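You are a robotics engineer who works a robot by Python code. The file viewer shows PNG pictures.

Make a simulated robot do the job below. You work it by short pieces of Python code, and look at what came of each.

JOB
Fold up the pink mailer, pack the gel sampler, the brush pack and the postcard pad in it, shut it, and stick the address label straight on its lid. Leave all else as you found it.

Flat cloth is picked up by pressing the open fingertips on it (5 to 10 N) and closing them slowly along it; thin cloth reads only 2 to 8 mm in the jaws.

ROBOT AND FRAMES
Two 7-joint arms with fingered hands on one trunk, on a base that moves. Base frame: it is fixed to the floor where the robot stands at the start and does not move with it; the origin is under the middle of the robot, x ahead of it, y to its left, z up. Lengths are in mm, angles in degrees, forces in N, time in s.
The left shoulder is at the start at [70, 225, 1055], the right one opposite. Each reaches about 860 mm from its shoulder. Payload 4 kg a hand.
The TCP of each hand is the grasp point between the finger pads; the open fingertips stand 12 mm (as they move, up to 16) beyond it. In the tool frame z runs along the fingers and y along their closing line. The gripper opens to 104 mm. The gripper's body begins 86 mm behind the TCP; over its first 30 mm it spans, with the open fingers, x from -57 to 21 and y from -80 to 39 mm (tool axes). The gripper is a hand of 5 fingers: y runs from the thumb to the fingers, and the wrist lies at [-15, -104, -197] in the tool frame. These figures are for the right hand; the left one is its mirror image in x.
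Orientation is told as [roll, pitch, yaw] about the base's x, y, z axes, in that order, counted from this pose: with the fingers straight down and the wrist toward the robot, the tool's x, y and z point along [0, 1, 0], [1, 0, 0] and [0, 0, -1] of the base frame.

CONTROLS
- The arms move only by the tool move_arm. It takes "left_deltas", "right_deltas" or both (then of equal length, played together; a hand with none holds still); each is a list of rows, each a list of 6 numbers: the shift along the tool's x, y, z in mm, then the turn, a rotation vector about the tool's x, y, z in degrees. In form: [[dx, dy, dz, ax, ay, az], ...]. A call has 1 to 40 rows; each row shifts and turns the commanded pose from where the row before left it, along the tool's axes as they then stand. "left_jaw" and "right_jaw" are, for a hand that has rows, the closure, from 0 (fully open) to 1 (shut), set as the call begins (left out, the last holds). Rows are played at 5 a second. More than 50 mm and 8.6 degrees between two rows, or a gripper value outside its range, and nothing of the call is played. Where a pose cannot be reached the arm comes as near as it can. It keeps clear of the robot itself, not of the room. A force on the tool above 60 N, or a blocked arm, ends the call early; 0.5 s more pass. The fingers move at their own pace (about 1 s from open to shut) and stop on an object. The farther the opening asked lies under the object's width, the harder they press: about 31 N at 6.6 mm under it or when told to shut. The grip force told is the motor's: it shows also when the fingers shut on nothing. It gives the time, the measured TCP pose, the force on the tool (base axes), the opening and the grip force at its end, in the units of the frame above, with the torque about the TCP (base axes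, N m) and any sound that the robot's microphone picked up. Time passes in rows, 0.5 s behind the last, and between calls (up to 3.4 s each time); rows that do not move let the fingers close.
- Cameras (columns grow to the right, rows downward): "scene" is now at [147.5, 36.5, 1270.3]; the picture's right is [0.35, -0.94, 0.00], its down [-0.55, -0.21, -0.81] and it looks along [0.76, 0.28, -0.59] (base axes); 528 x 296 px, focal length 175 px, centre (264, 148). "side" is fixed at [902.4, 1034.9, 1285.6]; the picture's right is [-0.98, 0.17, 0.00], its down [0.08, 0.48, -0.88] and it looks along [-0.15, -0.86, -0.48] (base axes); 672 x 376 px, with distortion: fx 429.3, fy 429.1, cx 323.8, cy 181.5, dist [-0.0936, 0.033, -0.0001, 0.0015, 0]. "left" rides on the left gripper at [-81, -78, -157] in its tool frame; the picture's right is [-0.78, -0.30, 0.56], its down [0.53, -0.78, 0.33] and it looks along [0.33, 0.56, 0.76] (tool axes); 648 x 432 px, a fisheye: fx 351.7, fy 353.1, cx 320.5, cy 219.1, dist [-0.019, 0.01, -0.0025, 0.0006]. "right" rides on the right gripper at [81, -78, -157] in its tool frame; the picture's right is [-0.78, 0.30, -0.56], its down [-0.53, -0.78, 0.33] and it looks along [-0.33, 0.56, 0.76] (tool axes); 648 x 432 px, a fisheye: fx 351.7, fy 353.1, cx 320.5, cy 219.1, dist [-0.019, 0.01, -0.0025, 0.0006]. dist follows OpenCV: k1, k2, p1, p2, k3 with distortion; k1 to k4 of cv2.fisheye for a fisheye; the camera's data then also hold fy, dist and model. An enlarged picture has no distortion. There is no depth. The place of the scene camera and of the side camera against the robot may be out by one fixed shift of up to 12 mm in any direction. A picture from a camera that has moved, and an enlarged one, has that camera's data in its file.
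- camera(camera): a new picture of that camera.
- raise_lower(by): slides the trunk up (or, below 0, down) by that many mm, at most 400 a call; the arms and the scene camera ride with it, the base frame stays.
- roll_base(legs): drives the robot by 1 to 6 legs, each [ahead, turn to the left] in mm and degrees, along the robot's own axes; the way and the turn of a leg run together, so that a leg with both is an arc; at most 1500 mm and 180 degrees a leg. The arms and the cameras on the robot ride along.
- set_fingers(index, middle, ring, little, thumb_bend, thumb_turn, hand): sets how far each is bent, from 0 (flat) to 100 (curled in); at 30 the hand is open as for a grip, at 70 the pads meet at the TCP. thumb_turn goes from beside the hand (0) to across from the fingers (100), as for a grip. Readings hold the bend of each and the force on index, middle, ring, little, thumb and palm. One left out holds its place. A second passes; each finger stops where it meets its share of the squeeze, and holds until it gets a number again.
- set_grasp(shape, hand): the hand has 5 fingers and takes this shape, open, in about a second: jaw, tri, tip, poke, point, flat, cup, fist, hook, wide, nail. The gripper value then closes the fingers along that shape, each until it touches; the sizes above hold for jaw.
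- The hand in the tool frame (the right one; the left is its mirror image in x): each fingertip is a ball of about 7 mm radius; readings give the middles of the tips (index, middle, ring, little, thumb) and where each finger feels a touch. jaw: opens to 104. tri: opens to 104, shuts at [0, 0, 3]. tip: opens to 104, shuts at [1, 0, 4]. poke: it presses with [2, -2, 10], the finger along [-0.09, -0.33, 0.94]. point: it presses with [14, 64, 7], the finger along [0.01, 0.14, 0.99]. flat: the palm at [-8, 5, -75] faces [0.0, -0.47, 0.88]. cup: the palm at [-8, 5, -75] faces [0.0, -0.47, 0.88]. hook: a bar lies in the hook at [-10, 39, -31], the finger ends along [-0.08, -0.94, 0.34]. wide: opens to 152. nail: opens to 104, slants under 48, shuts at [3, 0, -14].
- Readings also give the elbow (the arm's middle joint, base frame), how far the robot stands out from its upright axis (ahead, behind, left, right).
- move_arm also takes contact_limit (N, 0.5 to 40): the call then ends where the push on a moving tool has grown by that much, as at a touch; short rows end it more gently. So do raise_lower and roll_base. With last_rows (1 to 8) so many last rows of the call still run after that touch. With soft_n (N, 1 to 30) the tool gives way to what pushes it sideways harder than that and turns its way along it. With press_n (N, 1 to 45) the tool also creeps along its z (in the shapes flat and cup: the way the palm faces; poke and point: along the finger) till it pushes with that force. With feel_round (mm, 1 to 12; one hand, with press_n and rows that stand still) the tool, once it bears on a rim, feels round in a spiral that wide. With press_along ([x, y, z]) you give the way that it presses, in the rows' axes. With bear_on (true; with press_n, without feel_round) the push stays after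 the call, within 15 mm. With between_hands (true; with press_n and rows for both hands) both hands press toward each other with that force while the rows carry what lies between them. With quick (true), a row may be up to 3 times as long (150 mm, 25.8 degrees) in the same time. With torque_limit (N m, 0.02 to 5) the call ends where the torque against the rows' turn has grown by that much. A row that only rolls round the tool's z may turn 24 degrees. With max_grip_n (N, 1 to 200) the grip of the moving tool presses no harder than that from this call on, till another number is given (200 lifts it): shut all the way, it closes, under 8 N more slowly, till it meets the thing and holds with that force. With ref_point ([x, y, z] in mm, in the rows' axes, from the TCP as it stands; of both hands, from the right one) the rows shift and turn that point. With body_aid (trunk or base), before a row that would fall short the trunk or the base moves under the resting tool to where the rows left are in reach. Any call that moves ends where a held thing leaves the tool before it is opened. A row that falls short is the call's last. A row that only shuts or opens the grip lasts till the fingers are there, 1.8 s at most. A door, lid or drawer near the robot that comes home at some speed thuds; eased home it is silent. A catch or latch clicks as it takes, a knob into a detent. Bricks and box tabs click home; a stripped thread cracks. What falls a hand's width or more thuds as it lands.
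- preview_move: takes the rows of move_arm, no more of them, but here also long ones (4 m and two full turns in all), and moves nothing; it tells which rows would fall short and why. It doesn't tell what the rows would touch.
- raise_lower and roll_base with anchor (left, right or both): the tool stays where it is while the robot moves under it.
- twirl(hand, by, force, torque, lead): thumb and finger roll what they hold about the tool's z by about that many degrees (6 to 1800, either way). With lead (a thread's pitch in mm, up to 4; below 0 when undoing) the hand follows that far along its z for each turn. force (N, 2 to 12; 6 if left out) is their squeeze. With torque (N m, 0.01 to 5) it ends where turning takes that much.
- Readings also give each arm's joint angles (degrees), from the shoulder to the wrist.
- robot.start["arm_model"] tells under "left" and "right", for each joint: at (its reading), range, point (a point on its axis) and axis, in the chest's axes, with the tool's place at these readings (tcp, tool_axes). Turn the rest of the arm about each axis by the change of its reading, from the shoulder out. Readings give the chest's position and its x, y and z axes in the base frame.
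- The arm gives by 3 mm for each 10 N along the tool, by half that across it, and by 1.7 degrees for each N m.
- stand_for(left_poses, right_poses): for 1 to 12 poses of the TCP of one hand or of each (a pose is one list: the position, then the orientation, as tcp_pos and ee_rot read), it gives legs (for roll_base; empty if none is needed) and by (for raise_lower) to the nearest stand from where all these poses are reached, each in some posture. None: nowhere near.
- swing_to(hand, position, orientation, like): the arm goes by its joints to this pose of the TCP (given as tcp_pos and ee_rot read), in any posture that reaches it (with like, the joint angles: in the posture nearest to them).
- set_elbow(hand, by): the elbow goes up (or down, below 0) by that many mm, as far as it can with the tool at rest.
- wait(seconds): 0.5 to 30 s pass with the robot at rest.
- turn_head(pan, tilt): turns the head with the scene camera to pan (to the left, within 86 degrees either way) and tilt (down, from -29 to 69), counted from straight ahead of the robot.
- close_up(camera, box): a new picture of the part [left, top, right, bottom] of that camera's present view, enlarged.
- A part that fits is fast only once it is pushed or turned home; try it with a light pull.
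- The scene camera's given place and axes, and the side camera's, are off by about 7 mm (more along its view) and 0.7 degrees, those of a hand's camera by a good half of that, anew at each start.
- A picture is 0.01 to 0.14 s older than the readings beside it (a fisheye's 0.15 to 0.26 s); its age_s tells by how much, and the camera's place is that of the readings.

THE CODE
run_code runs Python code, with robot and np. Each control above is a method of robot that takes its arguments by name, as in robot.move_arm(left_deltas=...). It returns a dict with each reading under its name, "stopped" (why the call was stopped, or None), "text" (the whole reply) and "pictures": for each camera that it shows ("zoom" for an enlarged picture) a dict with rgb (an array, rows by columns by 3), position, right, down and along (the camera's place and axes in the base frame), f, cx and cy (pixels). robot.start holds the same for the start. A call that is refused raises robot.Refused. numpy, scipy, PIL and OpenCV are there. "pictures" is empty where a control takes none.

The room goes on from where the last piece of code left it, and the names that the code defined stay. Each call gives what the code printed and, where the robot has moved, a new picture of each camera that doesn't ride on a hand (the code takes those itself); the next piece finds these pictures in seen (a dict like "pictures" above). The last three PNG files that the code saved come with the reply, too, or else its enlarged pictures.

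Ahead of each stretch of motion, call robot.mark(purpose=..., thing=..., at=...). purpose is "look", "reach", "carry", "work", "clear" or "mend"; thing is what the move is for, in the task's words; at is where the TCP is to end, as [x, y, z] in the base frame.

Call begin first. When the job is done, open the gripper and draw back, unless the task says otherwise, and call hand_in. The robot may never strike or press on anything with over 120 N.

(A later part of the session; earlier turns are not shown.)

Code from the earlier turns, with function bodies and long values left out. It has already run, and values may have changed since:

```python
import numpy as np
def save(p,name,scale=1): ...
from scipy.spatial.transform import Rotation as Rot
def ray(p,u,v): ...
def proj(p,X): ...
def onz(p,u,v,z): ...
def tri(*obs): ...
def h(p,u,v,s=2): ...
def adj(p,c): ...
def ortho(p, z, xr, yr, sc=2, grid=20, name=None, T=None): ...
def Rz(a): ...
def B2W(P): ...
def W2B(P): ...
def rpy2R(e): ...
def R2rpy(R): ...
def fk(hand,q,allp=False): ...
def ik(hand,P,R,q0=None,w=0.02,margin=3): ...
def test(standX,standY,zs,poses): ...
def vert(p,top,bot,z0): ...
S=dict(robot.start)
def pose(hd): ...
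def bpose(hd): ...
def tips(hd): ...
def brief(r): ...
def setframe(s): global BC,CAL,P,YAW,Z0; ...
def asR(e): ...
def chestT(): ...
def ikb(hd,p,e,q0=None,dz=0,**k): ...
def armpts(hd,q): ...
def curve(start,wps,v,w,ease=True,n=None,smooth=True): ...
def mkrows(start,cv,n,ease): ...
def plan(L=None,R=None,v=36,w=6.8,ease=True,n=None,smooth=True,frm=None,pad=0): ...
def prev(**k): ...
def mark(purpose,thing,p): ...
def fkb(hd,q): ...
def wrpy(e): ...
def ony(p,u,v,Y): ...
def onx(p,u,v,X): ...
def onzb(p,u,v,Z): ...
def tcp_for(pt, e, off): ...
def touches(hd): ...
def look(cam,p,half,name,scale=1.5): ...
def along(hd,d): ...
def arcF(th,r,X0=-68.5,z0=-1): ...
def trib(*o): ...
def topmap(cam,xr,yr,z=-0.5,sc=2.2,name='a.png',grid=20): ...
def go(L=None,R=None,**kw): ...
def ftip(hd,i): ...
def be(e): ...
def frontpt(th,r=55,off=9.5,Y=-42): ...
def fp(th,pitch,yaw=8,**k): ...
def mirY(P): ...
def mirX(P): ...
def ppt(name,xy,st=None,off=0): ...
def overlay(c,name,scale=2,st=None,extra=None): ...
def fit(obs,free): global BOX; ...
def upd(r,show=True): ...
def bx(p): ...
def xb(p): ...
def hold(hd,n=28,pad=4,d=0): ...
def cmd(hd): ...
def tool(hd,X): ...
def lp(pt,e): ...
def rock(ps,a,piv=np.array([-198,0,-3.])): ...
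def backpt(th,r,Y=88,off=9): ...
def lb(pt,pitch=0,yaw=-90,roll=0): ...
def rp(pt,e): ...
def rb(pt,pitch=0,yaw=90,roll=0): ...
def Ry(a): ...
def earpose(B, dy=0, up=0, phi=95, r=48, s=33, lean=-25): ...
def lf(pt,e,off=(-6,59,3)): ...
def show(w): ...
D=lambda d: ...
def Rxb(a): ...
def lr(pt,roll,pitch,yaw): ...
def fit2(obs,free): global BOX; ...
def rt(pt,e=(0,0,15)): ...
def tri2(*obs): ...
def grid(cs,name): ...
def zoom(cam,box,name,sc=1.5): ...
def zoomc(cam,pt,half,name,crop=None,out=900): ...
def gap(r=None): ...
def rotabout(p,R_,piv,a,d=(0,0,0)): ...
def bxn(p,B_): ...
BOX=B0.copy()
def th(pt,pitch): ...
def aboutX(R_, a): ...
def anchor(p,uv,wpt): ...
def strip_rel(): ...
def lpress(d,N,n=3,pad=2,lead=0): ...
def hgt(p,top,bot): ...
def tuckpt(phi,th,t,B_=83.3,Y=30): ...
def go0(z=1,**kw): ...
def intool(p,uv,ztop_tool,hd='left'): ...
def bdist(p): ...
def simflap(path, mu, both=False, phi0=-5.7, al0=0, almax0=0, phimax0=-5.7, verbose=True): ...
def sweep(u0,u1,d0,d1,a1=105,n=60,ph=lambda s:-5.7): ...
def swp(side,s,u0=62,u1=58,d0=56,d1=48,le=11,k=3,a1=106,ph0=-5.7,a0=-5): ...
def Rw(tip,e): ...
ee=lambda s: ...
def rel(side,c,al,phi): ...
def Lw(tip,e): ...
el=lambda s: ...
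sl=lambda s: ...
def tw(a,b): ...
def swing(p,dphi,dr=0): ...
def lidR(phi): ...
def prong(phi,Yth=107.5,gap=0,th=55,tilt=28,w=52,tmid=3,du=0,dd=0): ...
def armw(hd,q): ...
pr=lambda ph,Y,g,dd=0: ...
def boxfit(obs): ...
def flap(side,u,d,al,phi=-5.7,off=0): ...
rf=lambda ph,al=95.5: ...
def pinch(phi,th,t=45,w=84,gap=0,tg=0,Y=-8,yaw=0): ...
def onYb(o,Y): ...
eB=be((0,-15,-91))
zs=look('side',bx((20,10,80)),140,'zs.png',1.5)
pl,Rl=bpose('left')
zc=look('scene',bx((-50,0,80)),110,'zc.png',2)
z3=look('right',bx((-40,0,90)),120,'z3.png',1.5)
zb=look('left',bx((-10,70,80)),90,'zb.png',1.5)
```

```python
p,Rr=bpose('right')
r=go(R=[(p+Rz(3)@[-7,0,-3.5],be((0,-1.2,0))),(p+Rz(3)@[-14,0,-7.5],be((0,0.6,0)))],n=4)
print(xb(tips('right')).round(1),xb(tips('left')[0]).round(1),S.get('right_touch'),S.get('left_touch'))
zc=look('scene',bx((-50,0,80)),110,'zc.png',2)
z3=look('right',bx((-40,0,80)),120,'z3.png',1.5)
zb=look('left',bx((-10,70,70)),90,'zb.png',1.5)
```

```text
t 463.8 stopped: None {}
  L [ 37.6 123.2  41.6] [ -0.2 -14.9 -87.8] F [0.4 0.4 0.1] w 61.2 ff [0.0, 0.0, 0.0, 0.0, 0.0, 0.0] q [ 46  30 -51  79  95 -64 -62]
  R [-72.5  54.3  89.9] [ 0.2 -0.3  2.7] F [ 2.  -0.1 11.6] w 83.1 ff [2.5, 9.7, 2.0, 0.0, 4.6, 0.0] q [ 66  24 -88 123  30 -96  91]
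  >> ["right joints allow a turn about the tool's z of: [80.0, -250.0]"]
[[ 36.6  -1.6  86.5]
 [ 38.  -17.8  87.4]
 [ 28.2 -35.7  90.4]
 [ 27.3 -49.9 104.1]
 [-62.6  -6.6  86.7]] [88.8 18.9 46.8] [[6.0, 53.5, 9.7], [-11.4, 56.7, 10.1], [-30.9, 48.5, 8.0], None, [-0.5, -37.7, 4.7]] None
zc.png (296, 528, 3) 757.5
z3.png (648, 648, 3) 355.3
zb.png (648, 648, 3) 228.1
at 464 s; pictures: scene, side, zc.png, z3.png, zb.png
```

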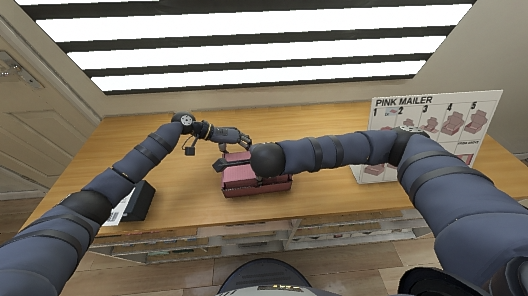

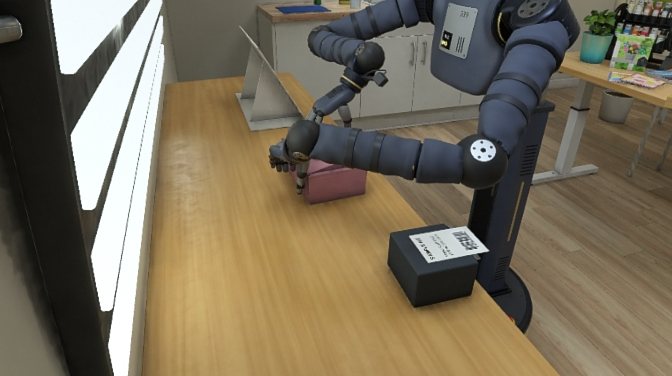

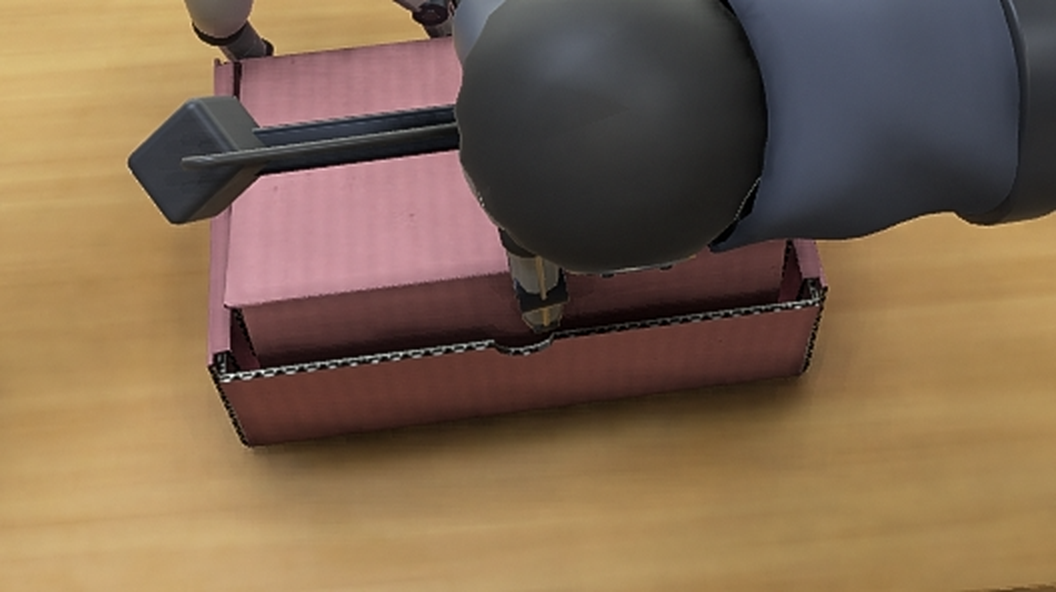

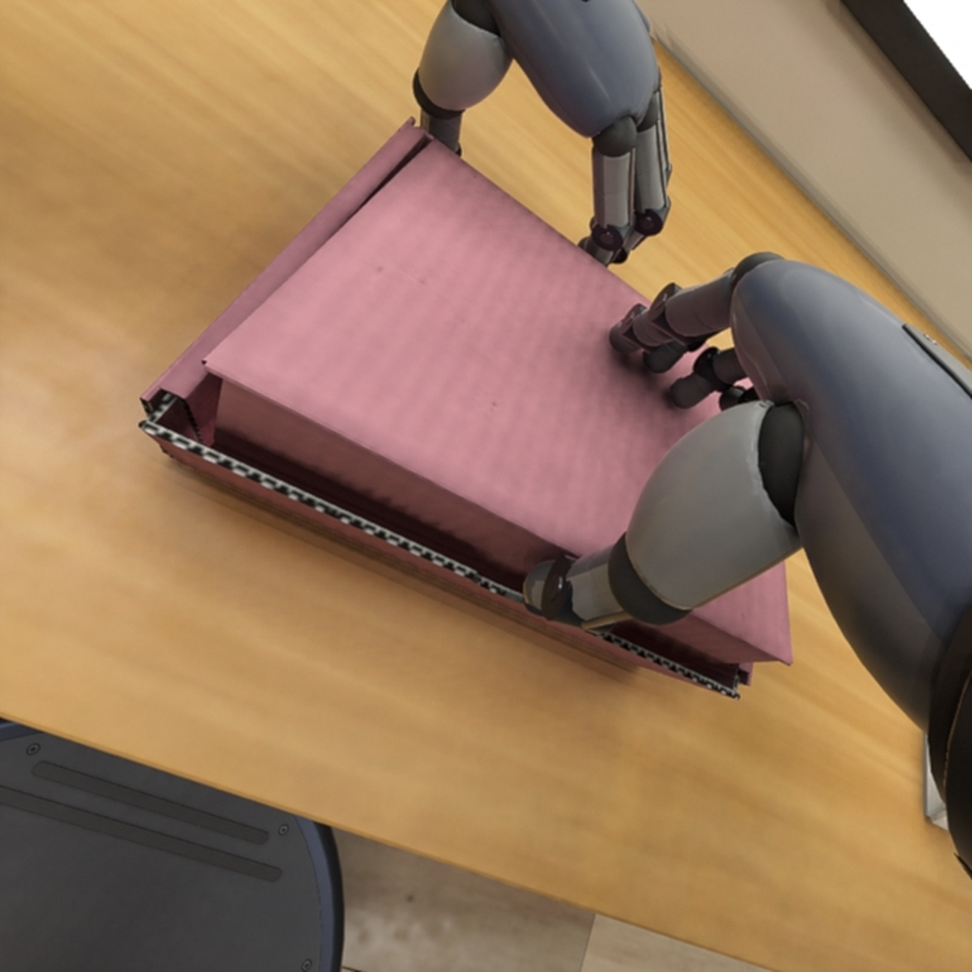

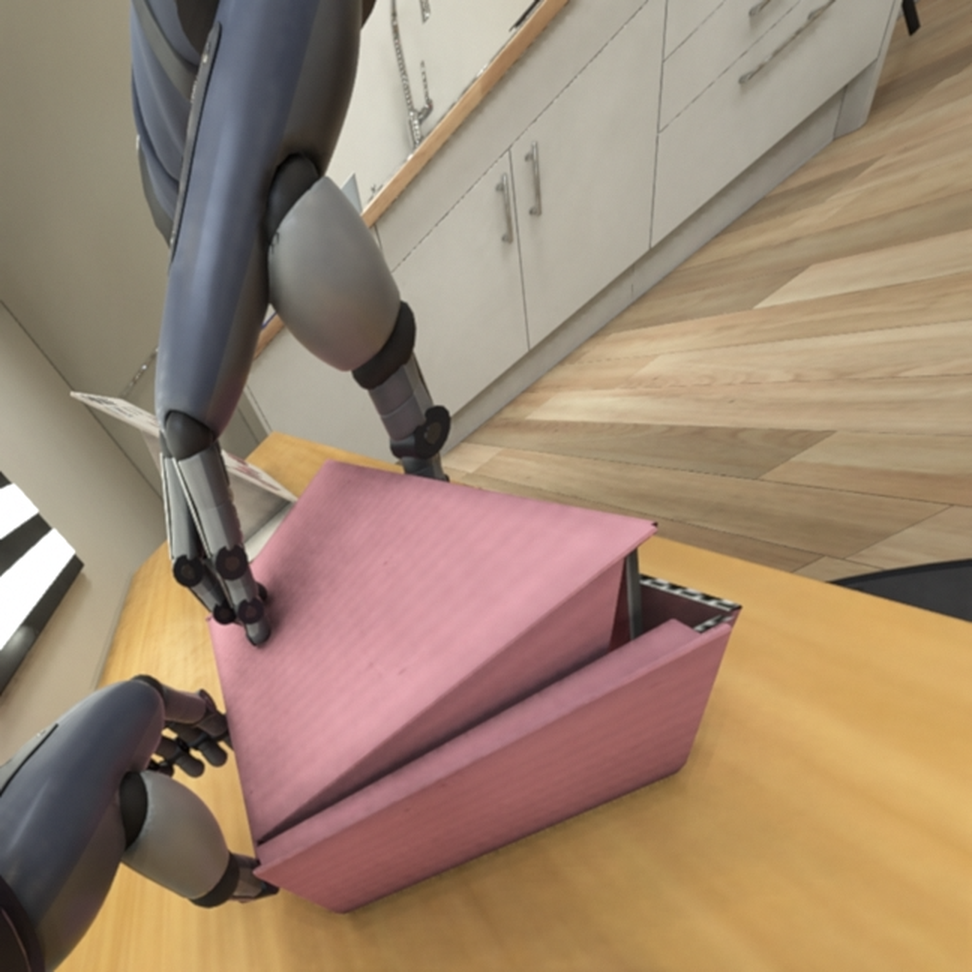

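```python
FT=np.array([-3,49,4.])
def fw(x,z,pit,y=-3): Rr=be((0,pit,0)); return (tcp_for(bx((x,y,z)),Rr,FT),Rr)
pl,Rl=bpose('left')
mark('work','lid of the mailer',fw(-28,79,12)[0])
r=go(R=[fw(24,81.5,5,-8),fw(0,81,10,-5),fw(-28,79.5,12,-2)],n=7,frm={'right':cmd('right')})
print(xb(tips('right')).round(1),S.get('right_touch'))
zc=look('scene',bx((-30,0,70)),120,'zc.png',2)
z3=look('right',bx((-20,0,70)),130,'z3.png',1.5)
zb=look('left',bx((0,70,60)),100,'zb.png',1.5)
```

```text
t 465.2 stopped: stopped in row 5 (right hand): the held thing left the tool; the commanded pose is now the measured one {}
  L [ 36.9 122.8  40.9] [ -0.2 -14.9 -87.7] F [ 0.  -0.4 -0.6] w 61.2 ff [0.1, 0.0, 0.1, 0.0, 0.0, 0.0] q [ 46  30 -51  79  95 -64 -62]
  R [-81.7  55.9  94.9] [0.1 6.6 3. ] F [ 0.2  0.3 -0.4] w 81.3 ff [0.1, 0.0, 0.0, 0.0, 0.1, 0.0] q [ 67  24 -85 121  39 -97  88]
  >> ["right joints allow a turn about the tool's z of: [80.0, -250.0]", 'stopped in row 5 (right hand): the held thing left the tool; the commanded pose is now the measured one']
t 466.1 stopped: None {}
  L [ 36.7 123.1  40.9] [ -0.2 -14.9 -87.7] F [0.2 0.4 0.1] w 61.2 ff [0.0, 0.1, 0.1, 0.1, 0.0, 0.0] q [ 46  30 -51  79  95 -64 -62]
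  R [-129.1   59.1   94.3] [-0.2 11.7  2.8] F [0.6 0.6 3. ] w 83.0 ff [0.6, 2.2, 0.0, 0.0, 0.1, 0.1] q [  64   22  -84  126   43 -103   92]
  >> ["right joints allow a turn about the tool's z of: [80.0, -250.0]"]
[[ -26.4    6.5   80.2]
 [ -26.1  -10.    81. ]
 [ -25.2  -27.    83.3]
 [ -22.   -42.2  100.4]
 [-124.4    0.4  101. ]] [[9.8, 53.7, 11.1], [-8.3, 51.0, 11.2], None, None, None]
zc.png (296, 528, 3) 716.6
z3.png (648, 648, 3) 424.0
zb.png (648, 648, 3) 208.4
at 466 s; pictures: scene, side, zc.png, z3.png, zb.png
```

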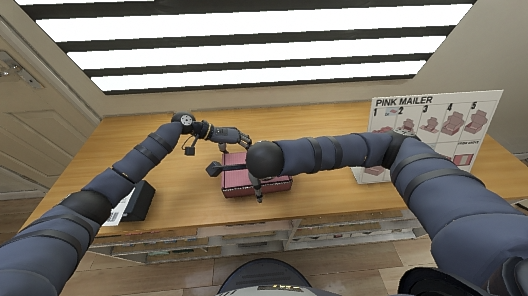

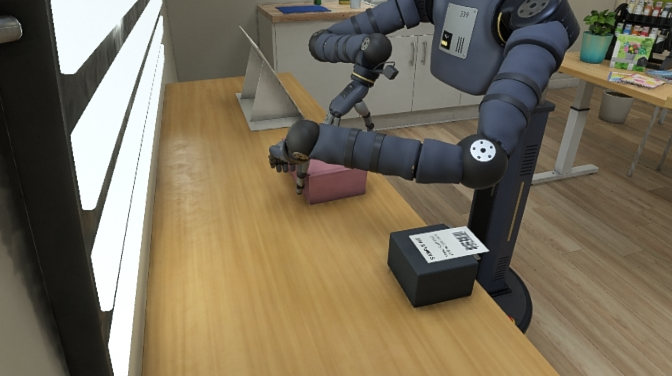

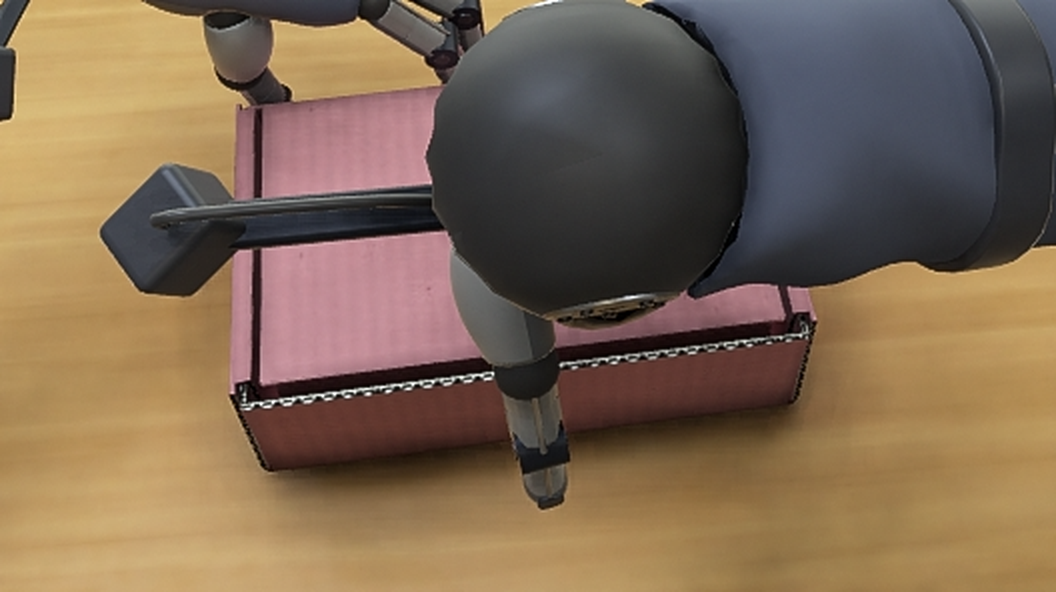

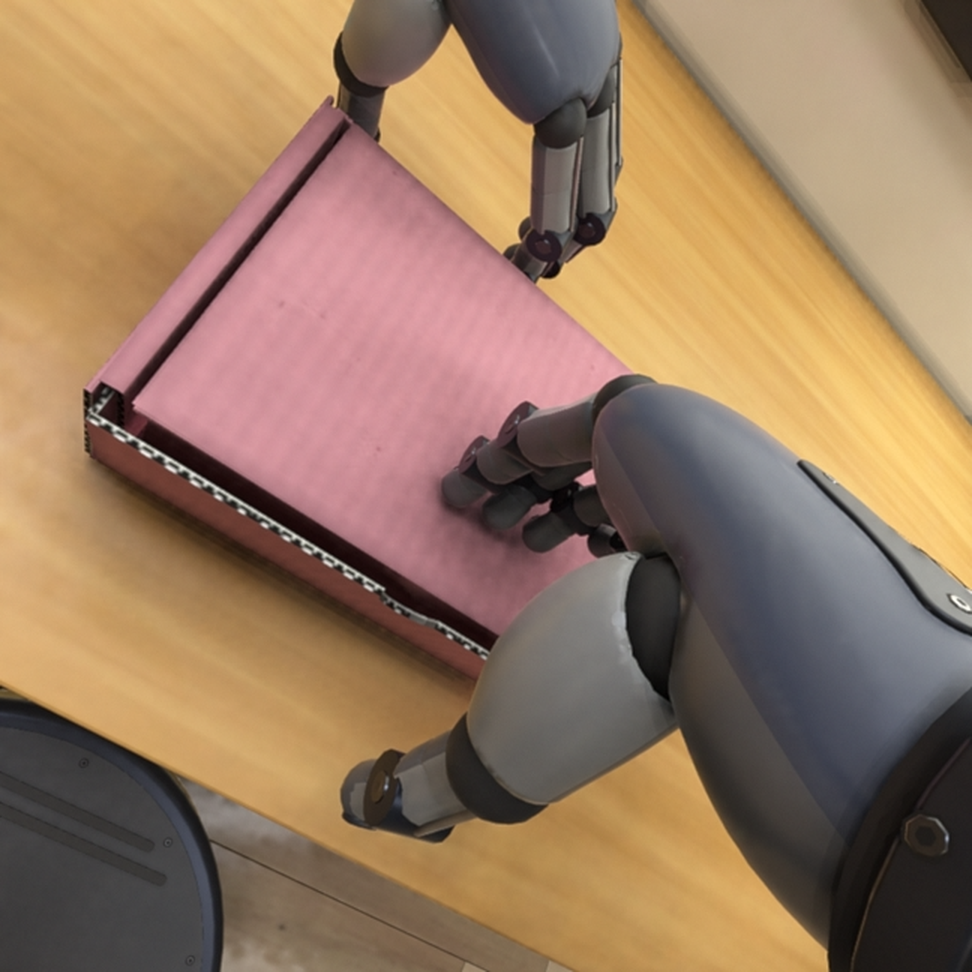

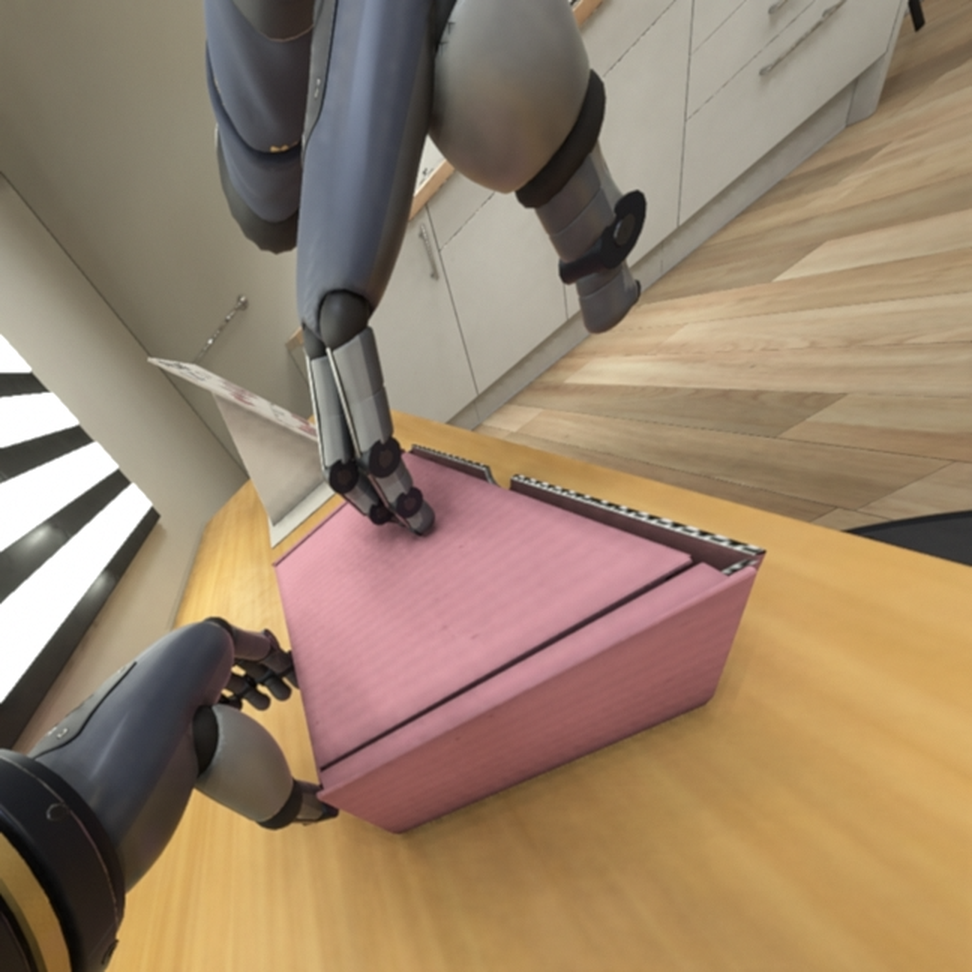

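```python
p,Rr=bpose('right')
r=go(R=[(p+[0,0,-1.5],Rr)],n=1,pad=4,press_n=9,press_along=along('right',[0,0,-1]))
print(r['text'][:600]); print(xb(tips('right')).round(1),S.get('right_touch'))
z3=look('right',bx((-20,0,70)),130,'z3.png',1.5)
zb=look('left',bx((0,70,60)),100,'zb.png',1.5)
```

```text
t 467.2 stopped: None {}
  L [ 37.3 123.3  40.9] [ -0.1 -14.9 -87.7] F [-0.1  0.4  0.4] w 61.2 ff [0.0, 0.1, 0.0, 0.1, 0.1, 0.0] q [ 46  30 -51  79  95 -64 -62]
  R [-129.7   60.2   90.9] [ 0.1 11.4  2.7] F [-0.2 -0.1  8.8] w 82.5 ff [1.9, 6.5, 0.1, 0.0, 0.1, 0.0] q [  64   22  -84  125   42 -102   92]
  >> ["right joints allow a turn about the tool's z of: [80.0, -250.0]"]
time: 467.2
left_tcp_pos: [822.3, 148.5, 804.2]
left_ee_rot: [-0.1, -14.9, -79.9]
left_contact_force: [-0.2, 0.4, 0.4]
left_mean force: [0.19, 0.16, -0.17]
left_wrist_torque: [-0.01, 0.02, -0.04]
left_width: 61.2
left_grasp_force: 0.0
left_shape: jaw
left_bend: [47.0, 46.0, 46.0, 46.0, 46.0, 100.0]
left_finger forces: [0.0, 0.1, 0.0, 0.1, 0.1, 0.0]
left_fingertips: [[-5.8, 37.2, 4.6], [11.6, 38.7, 4.1], [28.3, 38.6, 0.0], [41.2, 40.7, -12.5], [-0.3, -38.8, 2.4]]
left_joint angles: [46.0, 29.7, -51.2, 79.0, 95.2, -64.1, -61.8]
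left_elbow: [529.2, 428.5, 960.9]
right_tcp_pos: [665.4, 63.4, 854.2
[[ -28.1    7.    77.6]
 [ -29.5  -10.1   77.2]
 [ -25.8  -26.    80.1]
 [ -22.8  -41.2   97.1]
 [-125.1    1.6   97.3]] [[9.3, 52.6, 11.7], [-9.6, 48.1, 10.9], None, None, None]
z3.png (648, 648, 3) 417.3
zb.png (648, 648, 3) 207.9
at 467 s; pictures: scene, side, z3.png, zb.png
```

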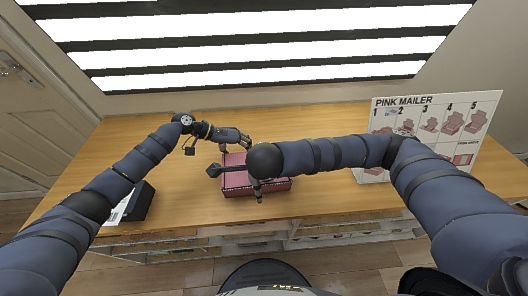

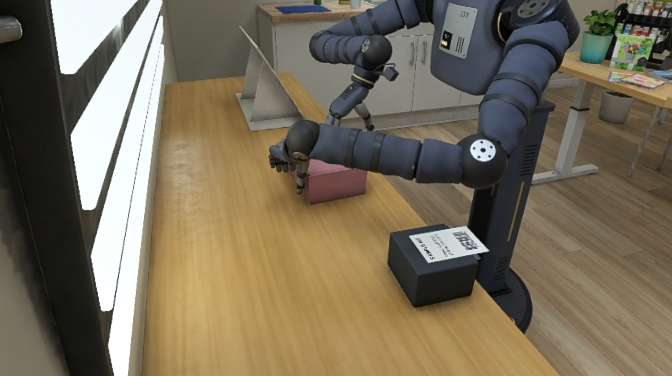

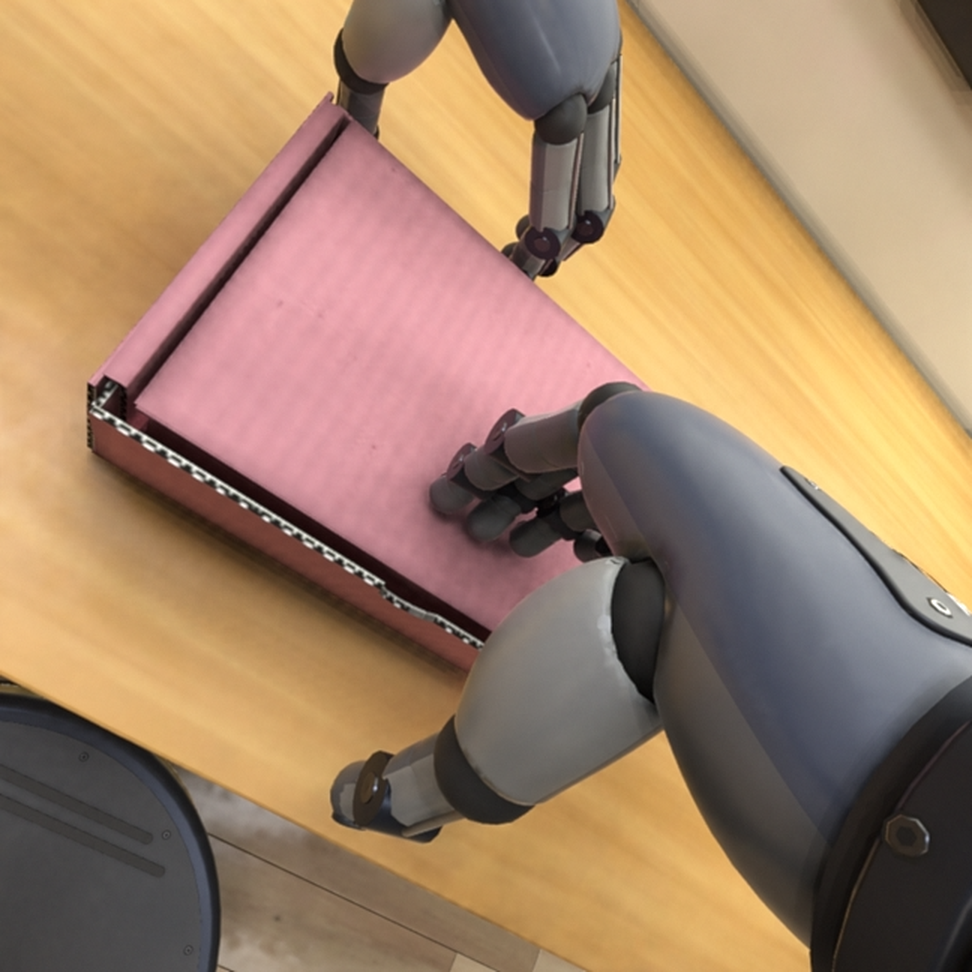

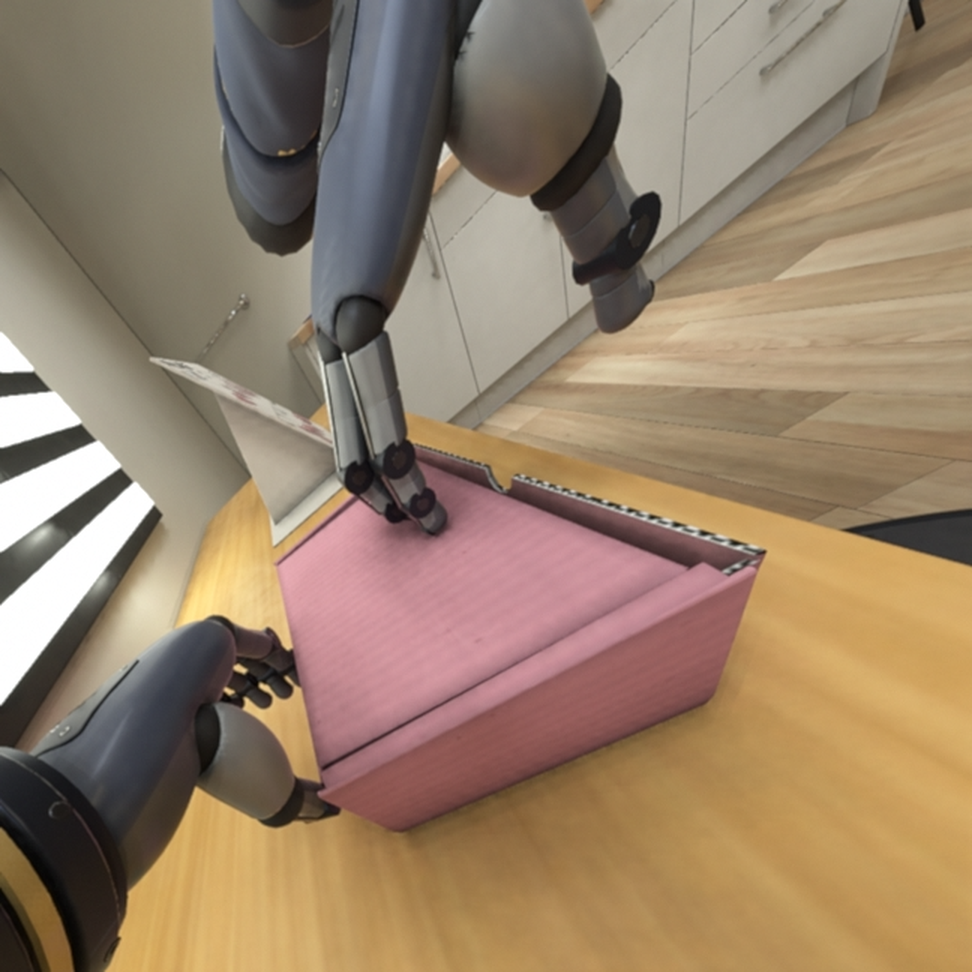

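```python
zs=look('side',(-150,485,60),75,'zs.png',1.5)
zc=look('scene',(-150,485,60),90,'zc.png',2)
z3=look('right',(-150,485,60),110,'z3.png',1.5)
```

```text
zs.png (378, 672, 3) 1903.9
zc.png (296, 528, 3) 1157.5
Traceback (most recent call last):
  File "code275", line 3, in <module>
    z3=look('right',(-150,485,60),110,'z3.png',1.5)
  File "code24", line 6, in look
    z=zoom(cam,box,name,scale); return adj(z,CAL[cam])
  File "code140", line 2, in zoom
    p=robot.close_up(camera=cam,box=box)['pictures']['zoom']
      ~~~~~~~~~~~~~~^^^^^^^^^^^^^^^^^^^^
Refused: -12.5677721005639 is not a number from 0 to 648
at 467 s; pictures: zs.png, zc.png
```

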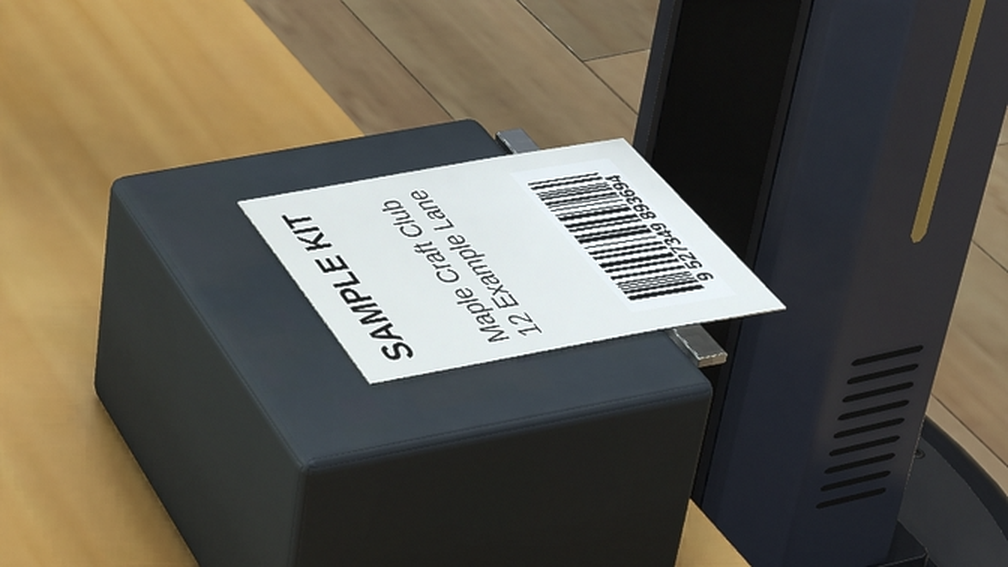

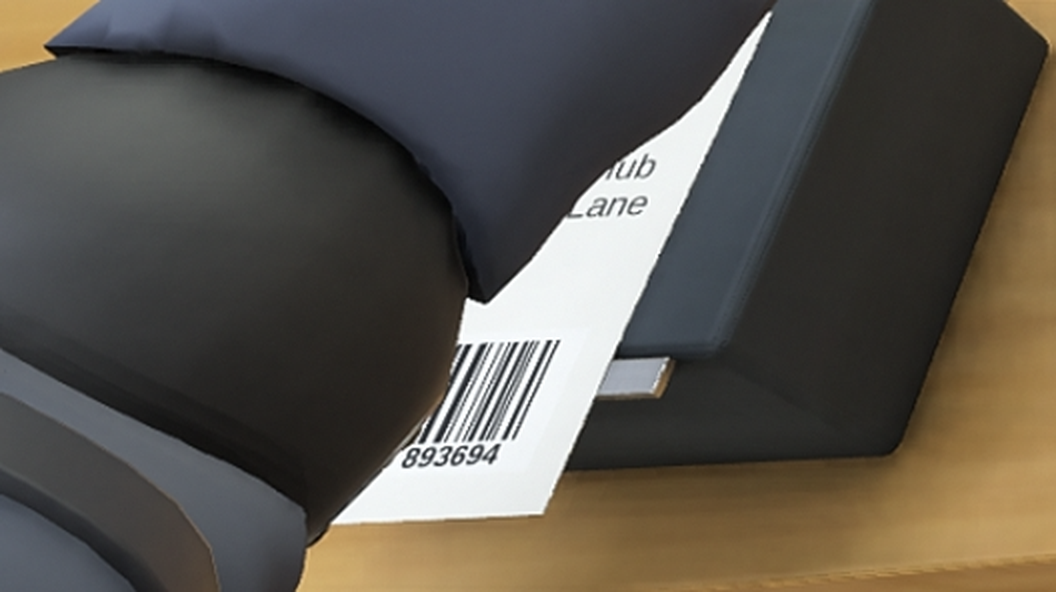

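```python
print('front R',tri2(h(zs,623,138,1.5),h(zc,544,514,2)))
print('rear R',tri2(h(zs,238,201,1.5),h(zc,772,10,2)))
print('plate R front top',tri2(h(zs,521,128,1.5),h(zc,657,394,2)),'plate R rear',tri2(h(zs,496,133,1.5),h(zc,668,358,2)))
for Z in(70,72,74):
    c=[onzb(*h(zs,*uv,1.5),Z) for uv in[(238,201),(371,384),(787,308),(623,138)]]
    print(Z,np.round(c,1).tolist(),[round(np.linalg.norm(c[i]-c[(i+1)%4]),1) for i in range(4)],np.degrees(np.arctan2(*(c[0]-c[3]+c[1]-c[2])[[1,0]])).round(2))
print([onzb(*h(zs,*uv,1.5),69).round(1) for uv in[(727,352),(698,358),(712,384),(303,469),(112,181),(475,119)]])
z1=look('side',(-195,500,68),35,'z1.png',1.5)
z2=look('scene',(-20,-480,60),110,'z2.png',2)
```

```text
front R (array([-204.01,  453.04,   71.66]), [2.0, 2.0])
rear R (array([-91.01, 448.37,  72.59]), [2.1, 2.1])
plate R front top (array([-180.65,  439.96,   71.22]), [2.0, 2.0]) plate R rear (array([-172.89,  440.39,   71.47]), [1.8, 1.8])
70 [[-94.5, 446.6, 70.0], [-91.6, 523.0, 70.0], [-204.9, 527.9, 70.0], [-207.5, 451.8, 70.0]] [np.float64(76.5), np.float64(113.5), np.float64(76.1), np.float64(113.1)] -2.56
72 [[-93.1, 449.0, 72.0], [-90.2, 525.0, 72.0], [-203.0, 529.9, 72.0], [-205.6, 454.2, 72.0]] [np.float64(76.1), np.float64(113.0), np.float64(75.8), np.float64(112.6)] -2.56
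74 [[-91.7, 451.4, 74.0], [-88.8, 527.1, 74.0], [-201.2, 531.9, 74.0], [-203.7, 456.6, 74.0]] [np.float64(75.8), np.float64(112.5), np.float64(75.4), np.float64(112.1)] -2.56
[array([-181.4,  537.1,   69. ]), array([-173.3,  537. ,   69. ]), array([-170.8,  546.4,   69. ]), array([-62.2, 544.3,  69. ]), array([-67.2, 427.2,  69. ]), array([-174.7,  430.6,   69. ])]
z1.png (378, 672, 3) 4095.0
z2.png (296, 528, 3) 1110.3
at 467 s; pictures: z1.png, z2.png
```

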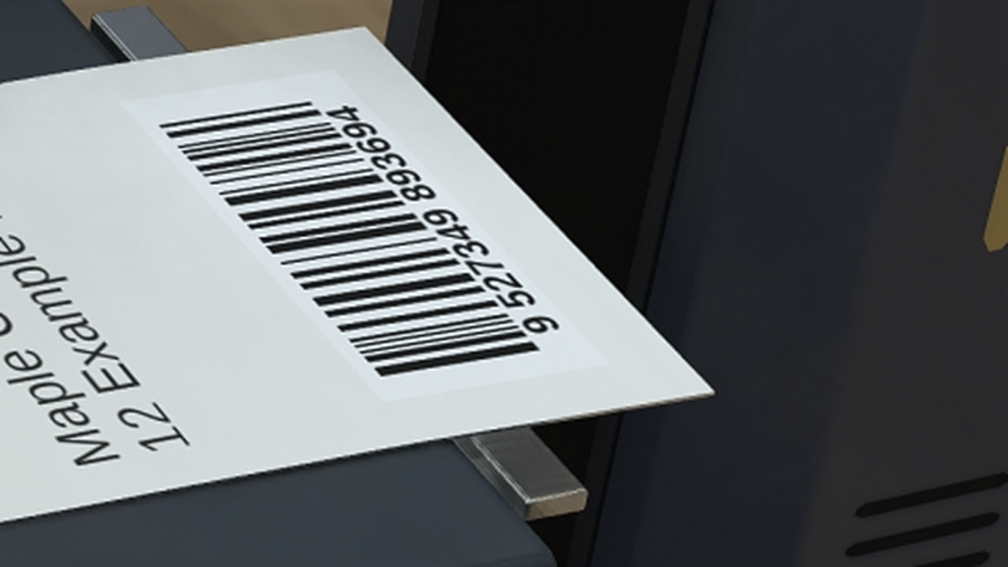

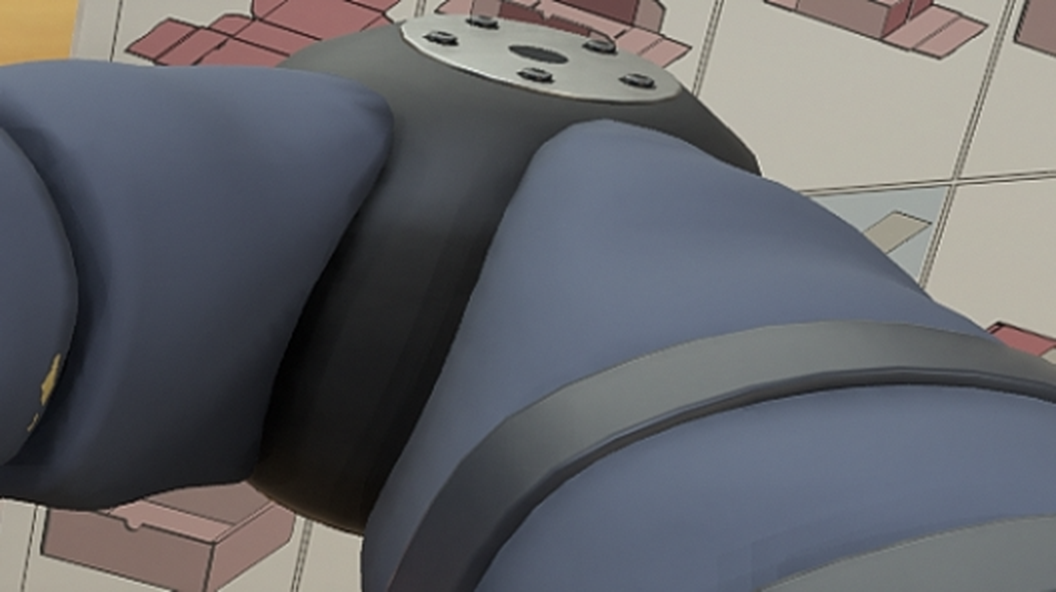

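```python
LY=-2.56; LE=np.array([-204.3,492.0,71.8]); ld=Rz(LY)@[1,0,0]
eG=Rz(LY)@rpy2R((0,-90,0)); print(eG.round(2))
G=LE+ld*7
LW=[(bx((112,150,75)),be((0,-15,-91))),((0,290,135),(0,-28,-70)),((-130,330,140),(0,-50,-42)),((-245,420,112),(0,-78,-14)),(G-ld*45,eG)]
prev(L=LW+[(G,eG)])
eP=Rz(BOX[2])@rpy2R((0,-72,0))
prev(L=LW+[(G,eG),(G+[-30,0,40],eG),((-180,300,130),Rz(0)@rpy2R((0,-80,0))),(bx((-32,0,108)),eP)])
q=None
for p,e in LW+[(G,eG),(G+[-30,0,40],eG),((-180,300,130),rpy2R((0,-80,0))),(bx((-32,0,108)),eP)]:
    q,e1,e2=ikb('left',np.array(p,float),e,q0=q); a=armw('left',q); print(q.round(0),round(e1,1),'elbow',a[3].round(0),'wrist',a[5].round(0))
print(S['stands out'],S['trunk travel left (down, up)'])
```

```text
[[ 0.04  0.    1.  ]
 [ 1.   -0.   -0.04]
 [ 0.    1.   -0.  ]]
21 rows: every row is in reach
left fingertips at the last pose, as now bent (base frame): [[546.0, 476.0, 871.0], [544.0, 493.0, 872.0], [539.0, 509.0, 872.0], [525.0, 522.0, 875.0], [544.0, 482.0, 795.0]]
37 rows: left hand would fall short: row 29, 30, 31, 32, 33, 34, 35, 36, 37 (row 29: the arm would meet the robot's body; short by 12.0 mm and 0.0 degrees; another posture of the arm reaches the last pose; with body_aid the robot looks for a place from which the rows are in reach)
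left fingertips at the last pose, as now bent (base frame): [[725.0, 66.0, 905.0], [722.0, 83.0, 906.0], [716.0, 99.0, 907.0], [703.0, 111.0, 913.0], [700.0, 68.0, 833.0]]
[ 47.  38. -46.  77. 103. -73. -69.] 0.0 elbow [-229.  485.  221.] wrist [ 59. 370. 238.]
[ 26.  59. -29.  99. 118. -55. -64.] 0.0 elbow [-342.  571.  241.] wrist [-49. 469. 260.]
[-36.  28.  29. 127. 115. -47. -73.] 0.0 elbow [-589.  456.  149.] wrist [-282.  487.  187.]
[ -38.  -11.   51.  112.  143.  -74. -111.] 0.0 elbow [-629.  245.  127.] wrist [-450.  486.   51.]
[ -26.   -8.   56.   90.  152.  -83. -122.] 0.0 elbow [-570.  265.   91.] wrist [-439.  517.  -33.]
[ -21.   -7.   54.   90.  149.  -79. -123.] 0.0 elbow [-546.  270.   81.] wrist [-394.  515.  -33.]
[ -27.   -9.   56.   99.  151.  -76. -118.] 0.0 elbow [-574.  258.   93.] wrist [-424.  515.    7.]
[ -48.  -20.   18.  124.  149.  -50. -147.] 0.0 elbow [-655.  186.  167.] wrist [-392.  315.   61.]
[ -36.  -20.  -18.  116.  143.  -22. -169.] 17.5 elbow [-604.  175.  132.] wrist [-300.  132.   85.]
[607.0, 270.0, 456.0, 391.0] [-651.0, 289.0]
at 467 s; pictures: scene, side
```

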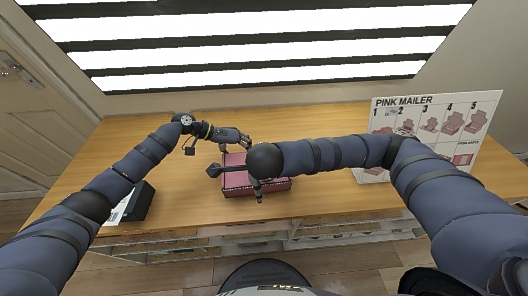

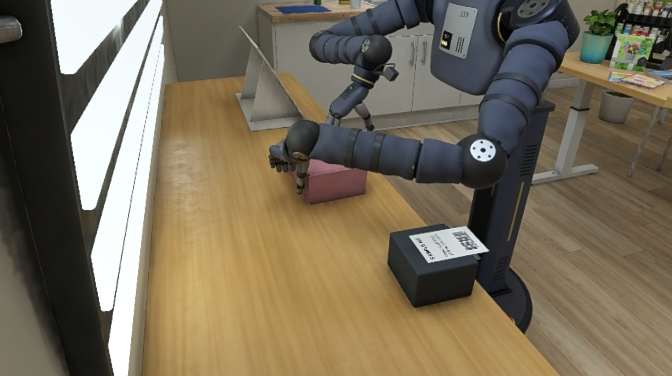

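```python
q0=np.array([10,30,-20,90,130,-30,-150.])
for dx,dz in[(130,0),(170,0),(200,0),(170,-80),(200,-80)]:
    print('back',dx,'trunk',dz)
    q=None; sh=np.array([dx,0,0])
    for p,e in LW[1:]+[(G,eG),((-180,300,130),rpy2R((0,-80,0))),(bx((-32,0,108)),eP)]:
        q,e1,e2=ikb('left',np.array(p,float)+sh,e,q0=q,dz=dz); a=armw('left',q)-sh+[0,0,dz]
        if e1>1 or np.array(p)[0]<-170 or np.array(p)[1]<100: print('  ',q.round(0),round(e1,1),'elbow',a[3].round(0),'wrist',a[5].round(0))
    for e in[(0,12,0),(0,12,45),(0,12,70)]:
        Rr=be(e); t=tcp_for(bx((62,0,80)),Rr,FT); q,e1,e2=ikb('right',t+sh,Rr,dz=dz); print('   R',e,q.round(0),round(e1,1))
```

```text
back 130 trunk 0
   [ -22.   -5.   43.  108.  131.  -61. -108.] 0.0 elbow [-676.  276.   81.] wrist [-450.  486.   51.]
   [ -10.   -5.   52.   85.  142.  -74. -124.] 0.0 elbow [-614.  281.   65.] wrist [-439.  517.  -33.]
   [  -5.   -3.   50.   82.  140.  -71. -126.] 0.0 elbow [-584.  289.   62.] wrist [-394.  515.  -33.]
   [ -23.  -20.   19.  116.  133.  -39. -137.] 0.0 elbow [-673.  186.   97.] wrist [-392.  315.   61.]
   [ -11.  -20.  -12.  101.  146.  -13. -169.] 16.7 elbow [-609.  176.   86.] wrist [-302.  130.   85.]
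   R (0, 12, 0) [ 72.  14. -78.  79.  49. -81.  61.] 0.0
   R (0, 12, 45) [ 69.  19. -70.  74.  67. -71.   2.] 0.0
   R (0, 12, 70) [ 68.  14. -62.  60.  74. -77. -35.] 0.0
back 170 trunk 0
   [ -17.   -3.   40.  105.  129.  -57. -108.] 0.0 elbow [-687.  287.   71.] wrist [-450.  486.   51.]
   [  -6.   -3.   50.   82.  140.  -71. -125.] 0.0 elbow [-626.  288.   62.] wrist [-439.  517.  -33.]
   [  -0.   -2.   48.   77.  138.  -70. -127.] 0.0 elbow [-593.  297.   62.] wrist [-394.  515.  -33.]
   [ -16.  -20.   21.  111.  129.  -37. -135.] 0.0 elbow [-674.  186.   86.] wrist [-392.  315.   61.]
   [  -4.  -20.   -9.   95.  148.  -13. -169.] 16.9 elbow [-610.  177.   83.] wrist [-303.  130.   85.]
   R (0, 12, 0) [ 73.  10. -77.  67.  51. -77.  54.] 0.0
   R (0, 12, 45) [ 70.  13. -68.  60.  68. -70.  -7.] 0.0
   R (0, 12, 70) [ 72.   6. -59.  41.  74. -76. -46.] 0.0
back 200 trunk 0
   [ -13.   -2.   38.  102.  127.  -55. -108.] 0.0 elbow [-695.  296.   67.] wrist [-450.  486.   51.]
   [  -2.   -2.   49.   79.  139.  -70. -126.] 0.0 elbow [-634.  295.   62.] wrist [-439.  517.  -33.]
   [   4.   -0.   47.   73.  137.  -69. -129.] 0.0 elbow [-600.  305.   64.] wrist [-394.  515.  -33.]
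   [ -10.  -20.   22.  107.  126.  -36. -134.] 0.0 elbow [-675.  187.   81.] wrist [-392.  315.   61.]
   [   1.  -20.   -7.   90.  148.  -13. -169.] 17.1 elbow [-610.  177.   84.] wrist [-303.  130.   85.]
   R (0, 12, 0) [ 74.   6. -76.  57.  52. -74.  48.] 0.0
   R (0, 12, 45) [ 72.   7. -65.  46.  68. -69. -15.] 0.0
   R (0, 12, 70) [ 79.  -7. -54.  10.  74. -73. -62.] 0.6
back 170 trunk -80
   [-14.  -5.  44. 119. 117. -53. -89.] 0.0 elbow [-674.  281.  -11.] wrist [-450.  486.   51.]
   [  -4.   -8.   55.   99.  130.  -64. -110.] 0.0 elbow [-616.  263.  -17.] wrist [-439.  517.  -33.]
   [   2.   -6.   52.   95.  127.  -62. -112.] 0.0 elbow [-585.  271.  -17.] wrist [-394.  515.  -33.]
   [ -15.  -20.   18.  125.  108.  -28. -113.] 0.0 elbow [-669.  186.    6.] wrist [-392.  315.   61.]
   [  1. -16. -26.  99.  66.  25. -89.] 0.0 elbow [-582.  190.   -1.] wrist [-307.   64.   70.]
   R (0, 12, 0) [ 79.  10. -73.  69.  55. -85.  52.] 0.0
   R (0, 12, 45) [ 77.  13. -64.  62.  69. -78.  -5.] 0.0
   R (0, 12, 70) [ 78.   7. -57.  45.  76. -83. -42.] 0.0
back 200 trunk -80
   [-10.  -3.  42. 116. 114. -51. -89.] 0.0 elbow [-681.  290.  -15.] wrist [-450.  486.   51.]
   [  -0.   -7.   53.   96.  128.  -63. -111.] 0.0 elbow [-625.  269.  -17.] wrist [-439.  517.  -33.]
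   [   5.   -5.   51.   91.  126.  -61. -114.] 0.0 elbow [-593.  278.  -15.] wrist [-394.  515.  -33.]
   [  -9.  -20.   18.  121.  105.  -27. -111.] 0.0 elbow [-668.  186.    1.] wrist [-392.  315.   61.]
   [  6. -17. -24.  93.  66.  25. -87.] 0.0 elbow [-584.  187.    3.] wrist [-307.   64.   70.]
   R (0, 12, 0) [ 81.   6. -72.  59.  55. -82.  47.] 0.0
   R (0, 12, 45) [ 79.   8. -63.  49.  70. -77. -12.] 0.0
   R (0, 12, 70) [ 84.  -3. -55.  21.  75. -81. -54.] 0.1
at 467 s; pictures: none, as the robot has not moved
```

```python
def lab_path(sh,yo=0):
    e0=Rz(LY+yo)@rpy2R((0,-90,0)); zt=e0[:,2]
    ePl=Rz(BOX[2]-LY)@Rz(LY)@Rot.from_euler('y',18,degrees=True).as_matrix()@Rz(-LY)@e0
    w=[((0,290,135),(0,-28,-70)),((-130,330,140),(0,-50,-42)),((-245,420,112),(0,-78,-14+yo*.7)),(G-zt*45,e0),(G,e0),(G+[-25,0,45],e0),(bx((-32,0,108)),ePl)]
    return [(np.array(p,float)+sh,e) for p,e in w]
def pv(wp):
    d=plan(L=wp,v=48,w=8.2,ease=False); rows=d['left_deltas']
    if len(rows)>40: d=plan(L=wp,n=39,v=48,w=8.2,ease=False); rows=d['left_deltas']
    return len(rows),robot.preview_move(left_deltas=rows[:40])['text'].split('\n')[0][:330]
for dx,dz,yo in[(130,0,0),(180,0,0),(180,-80,0),(130,-80,0),(0,0,-35),(130,0,-25),(130,-60,-25),(180,-40,-20)]:
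    print((dx,dz,yo),pv(lab_path(np.array([dx,0,-dz]),yo)))
```

```text
(130, 0, 0) (52, 'every row is in reach')
(180, 0, 0) (53, 'every row is in reach')
(180, -80, 0) (55, 'every row is in reach')
(130, -80, 0) (54, 'every row is in reach')
(0, 0, -35) (49, 'every row is in reach')
(130, 0, -25) (50, 'every row is in reach')
(130, -60, -25) (51, 'every row is in reach')
(180, -40, -20) (52, 'every row is in reach')
at 467 s; pictures: scene, side
```

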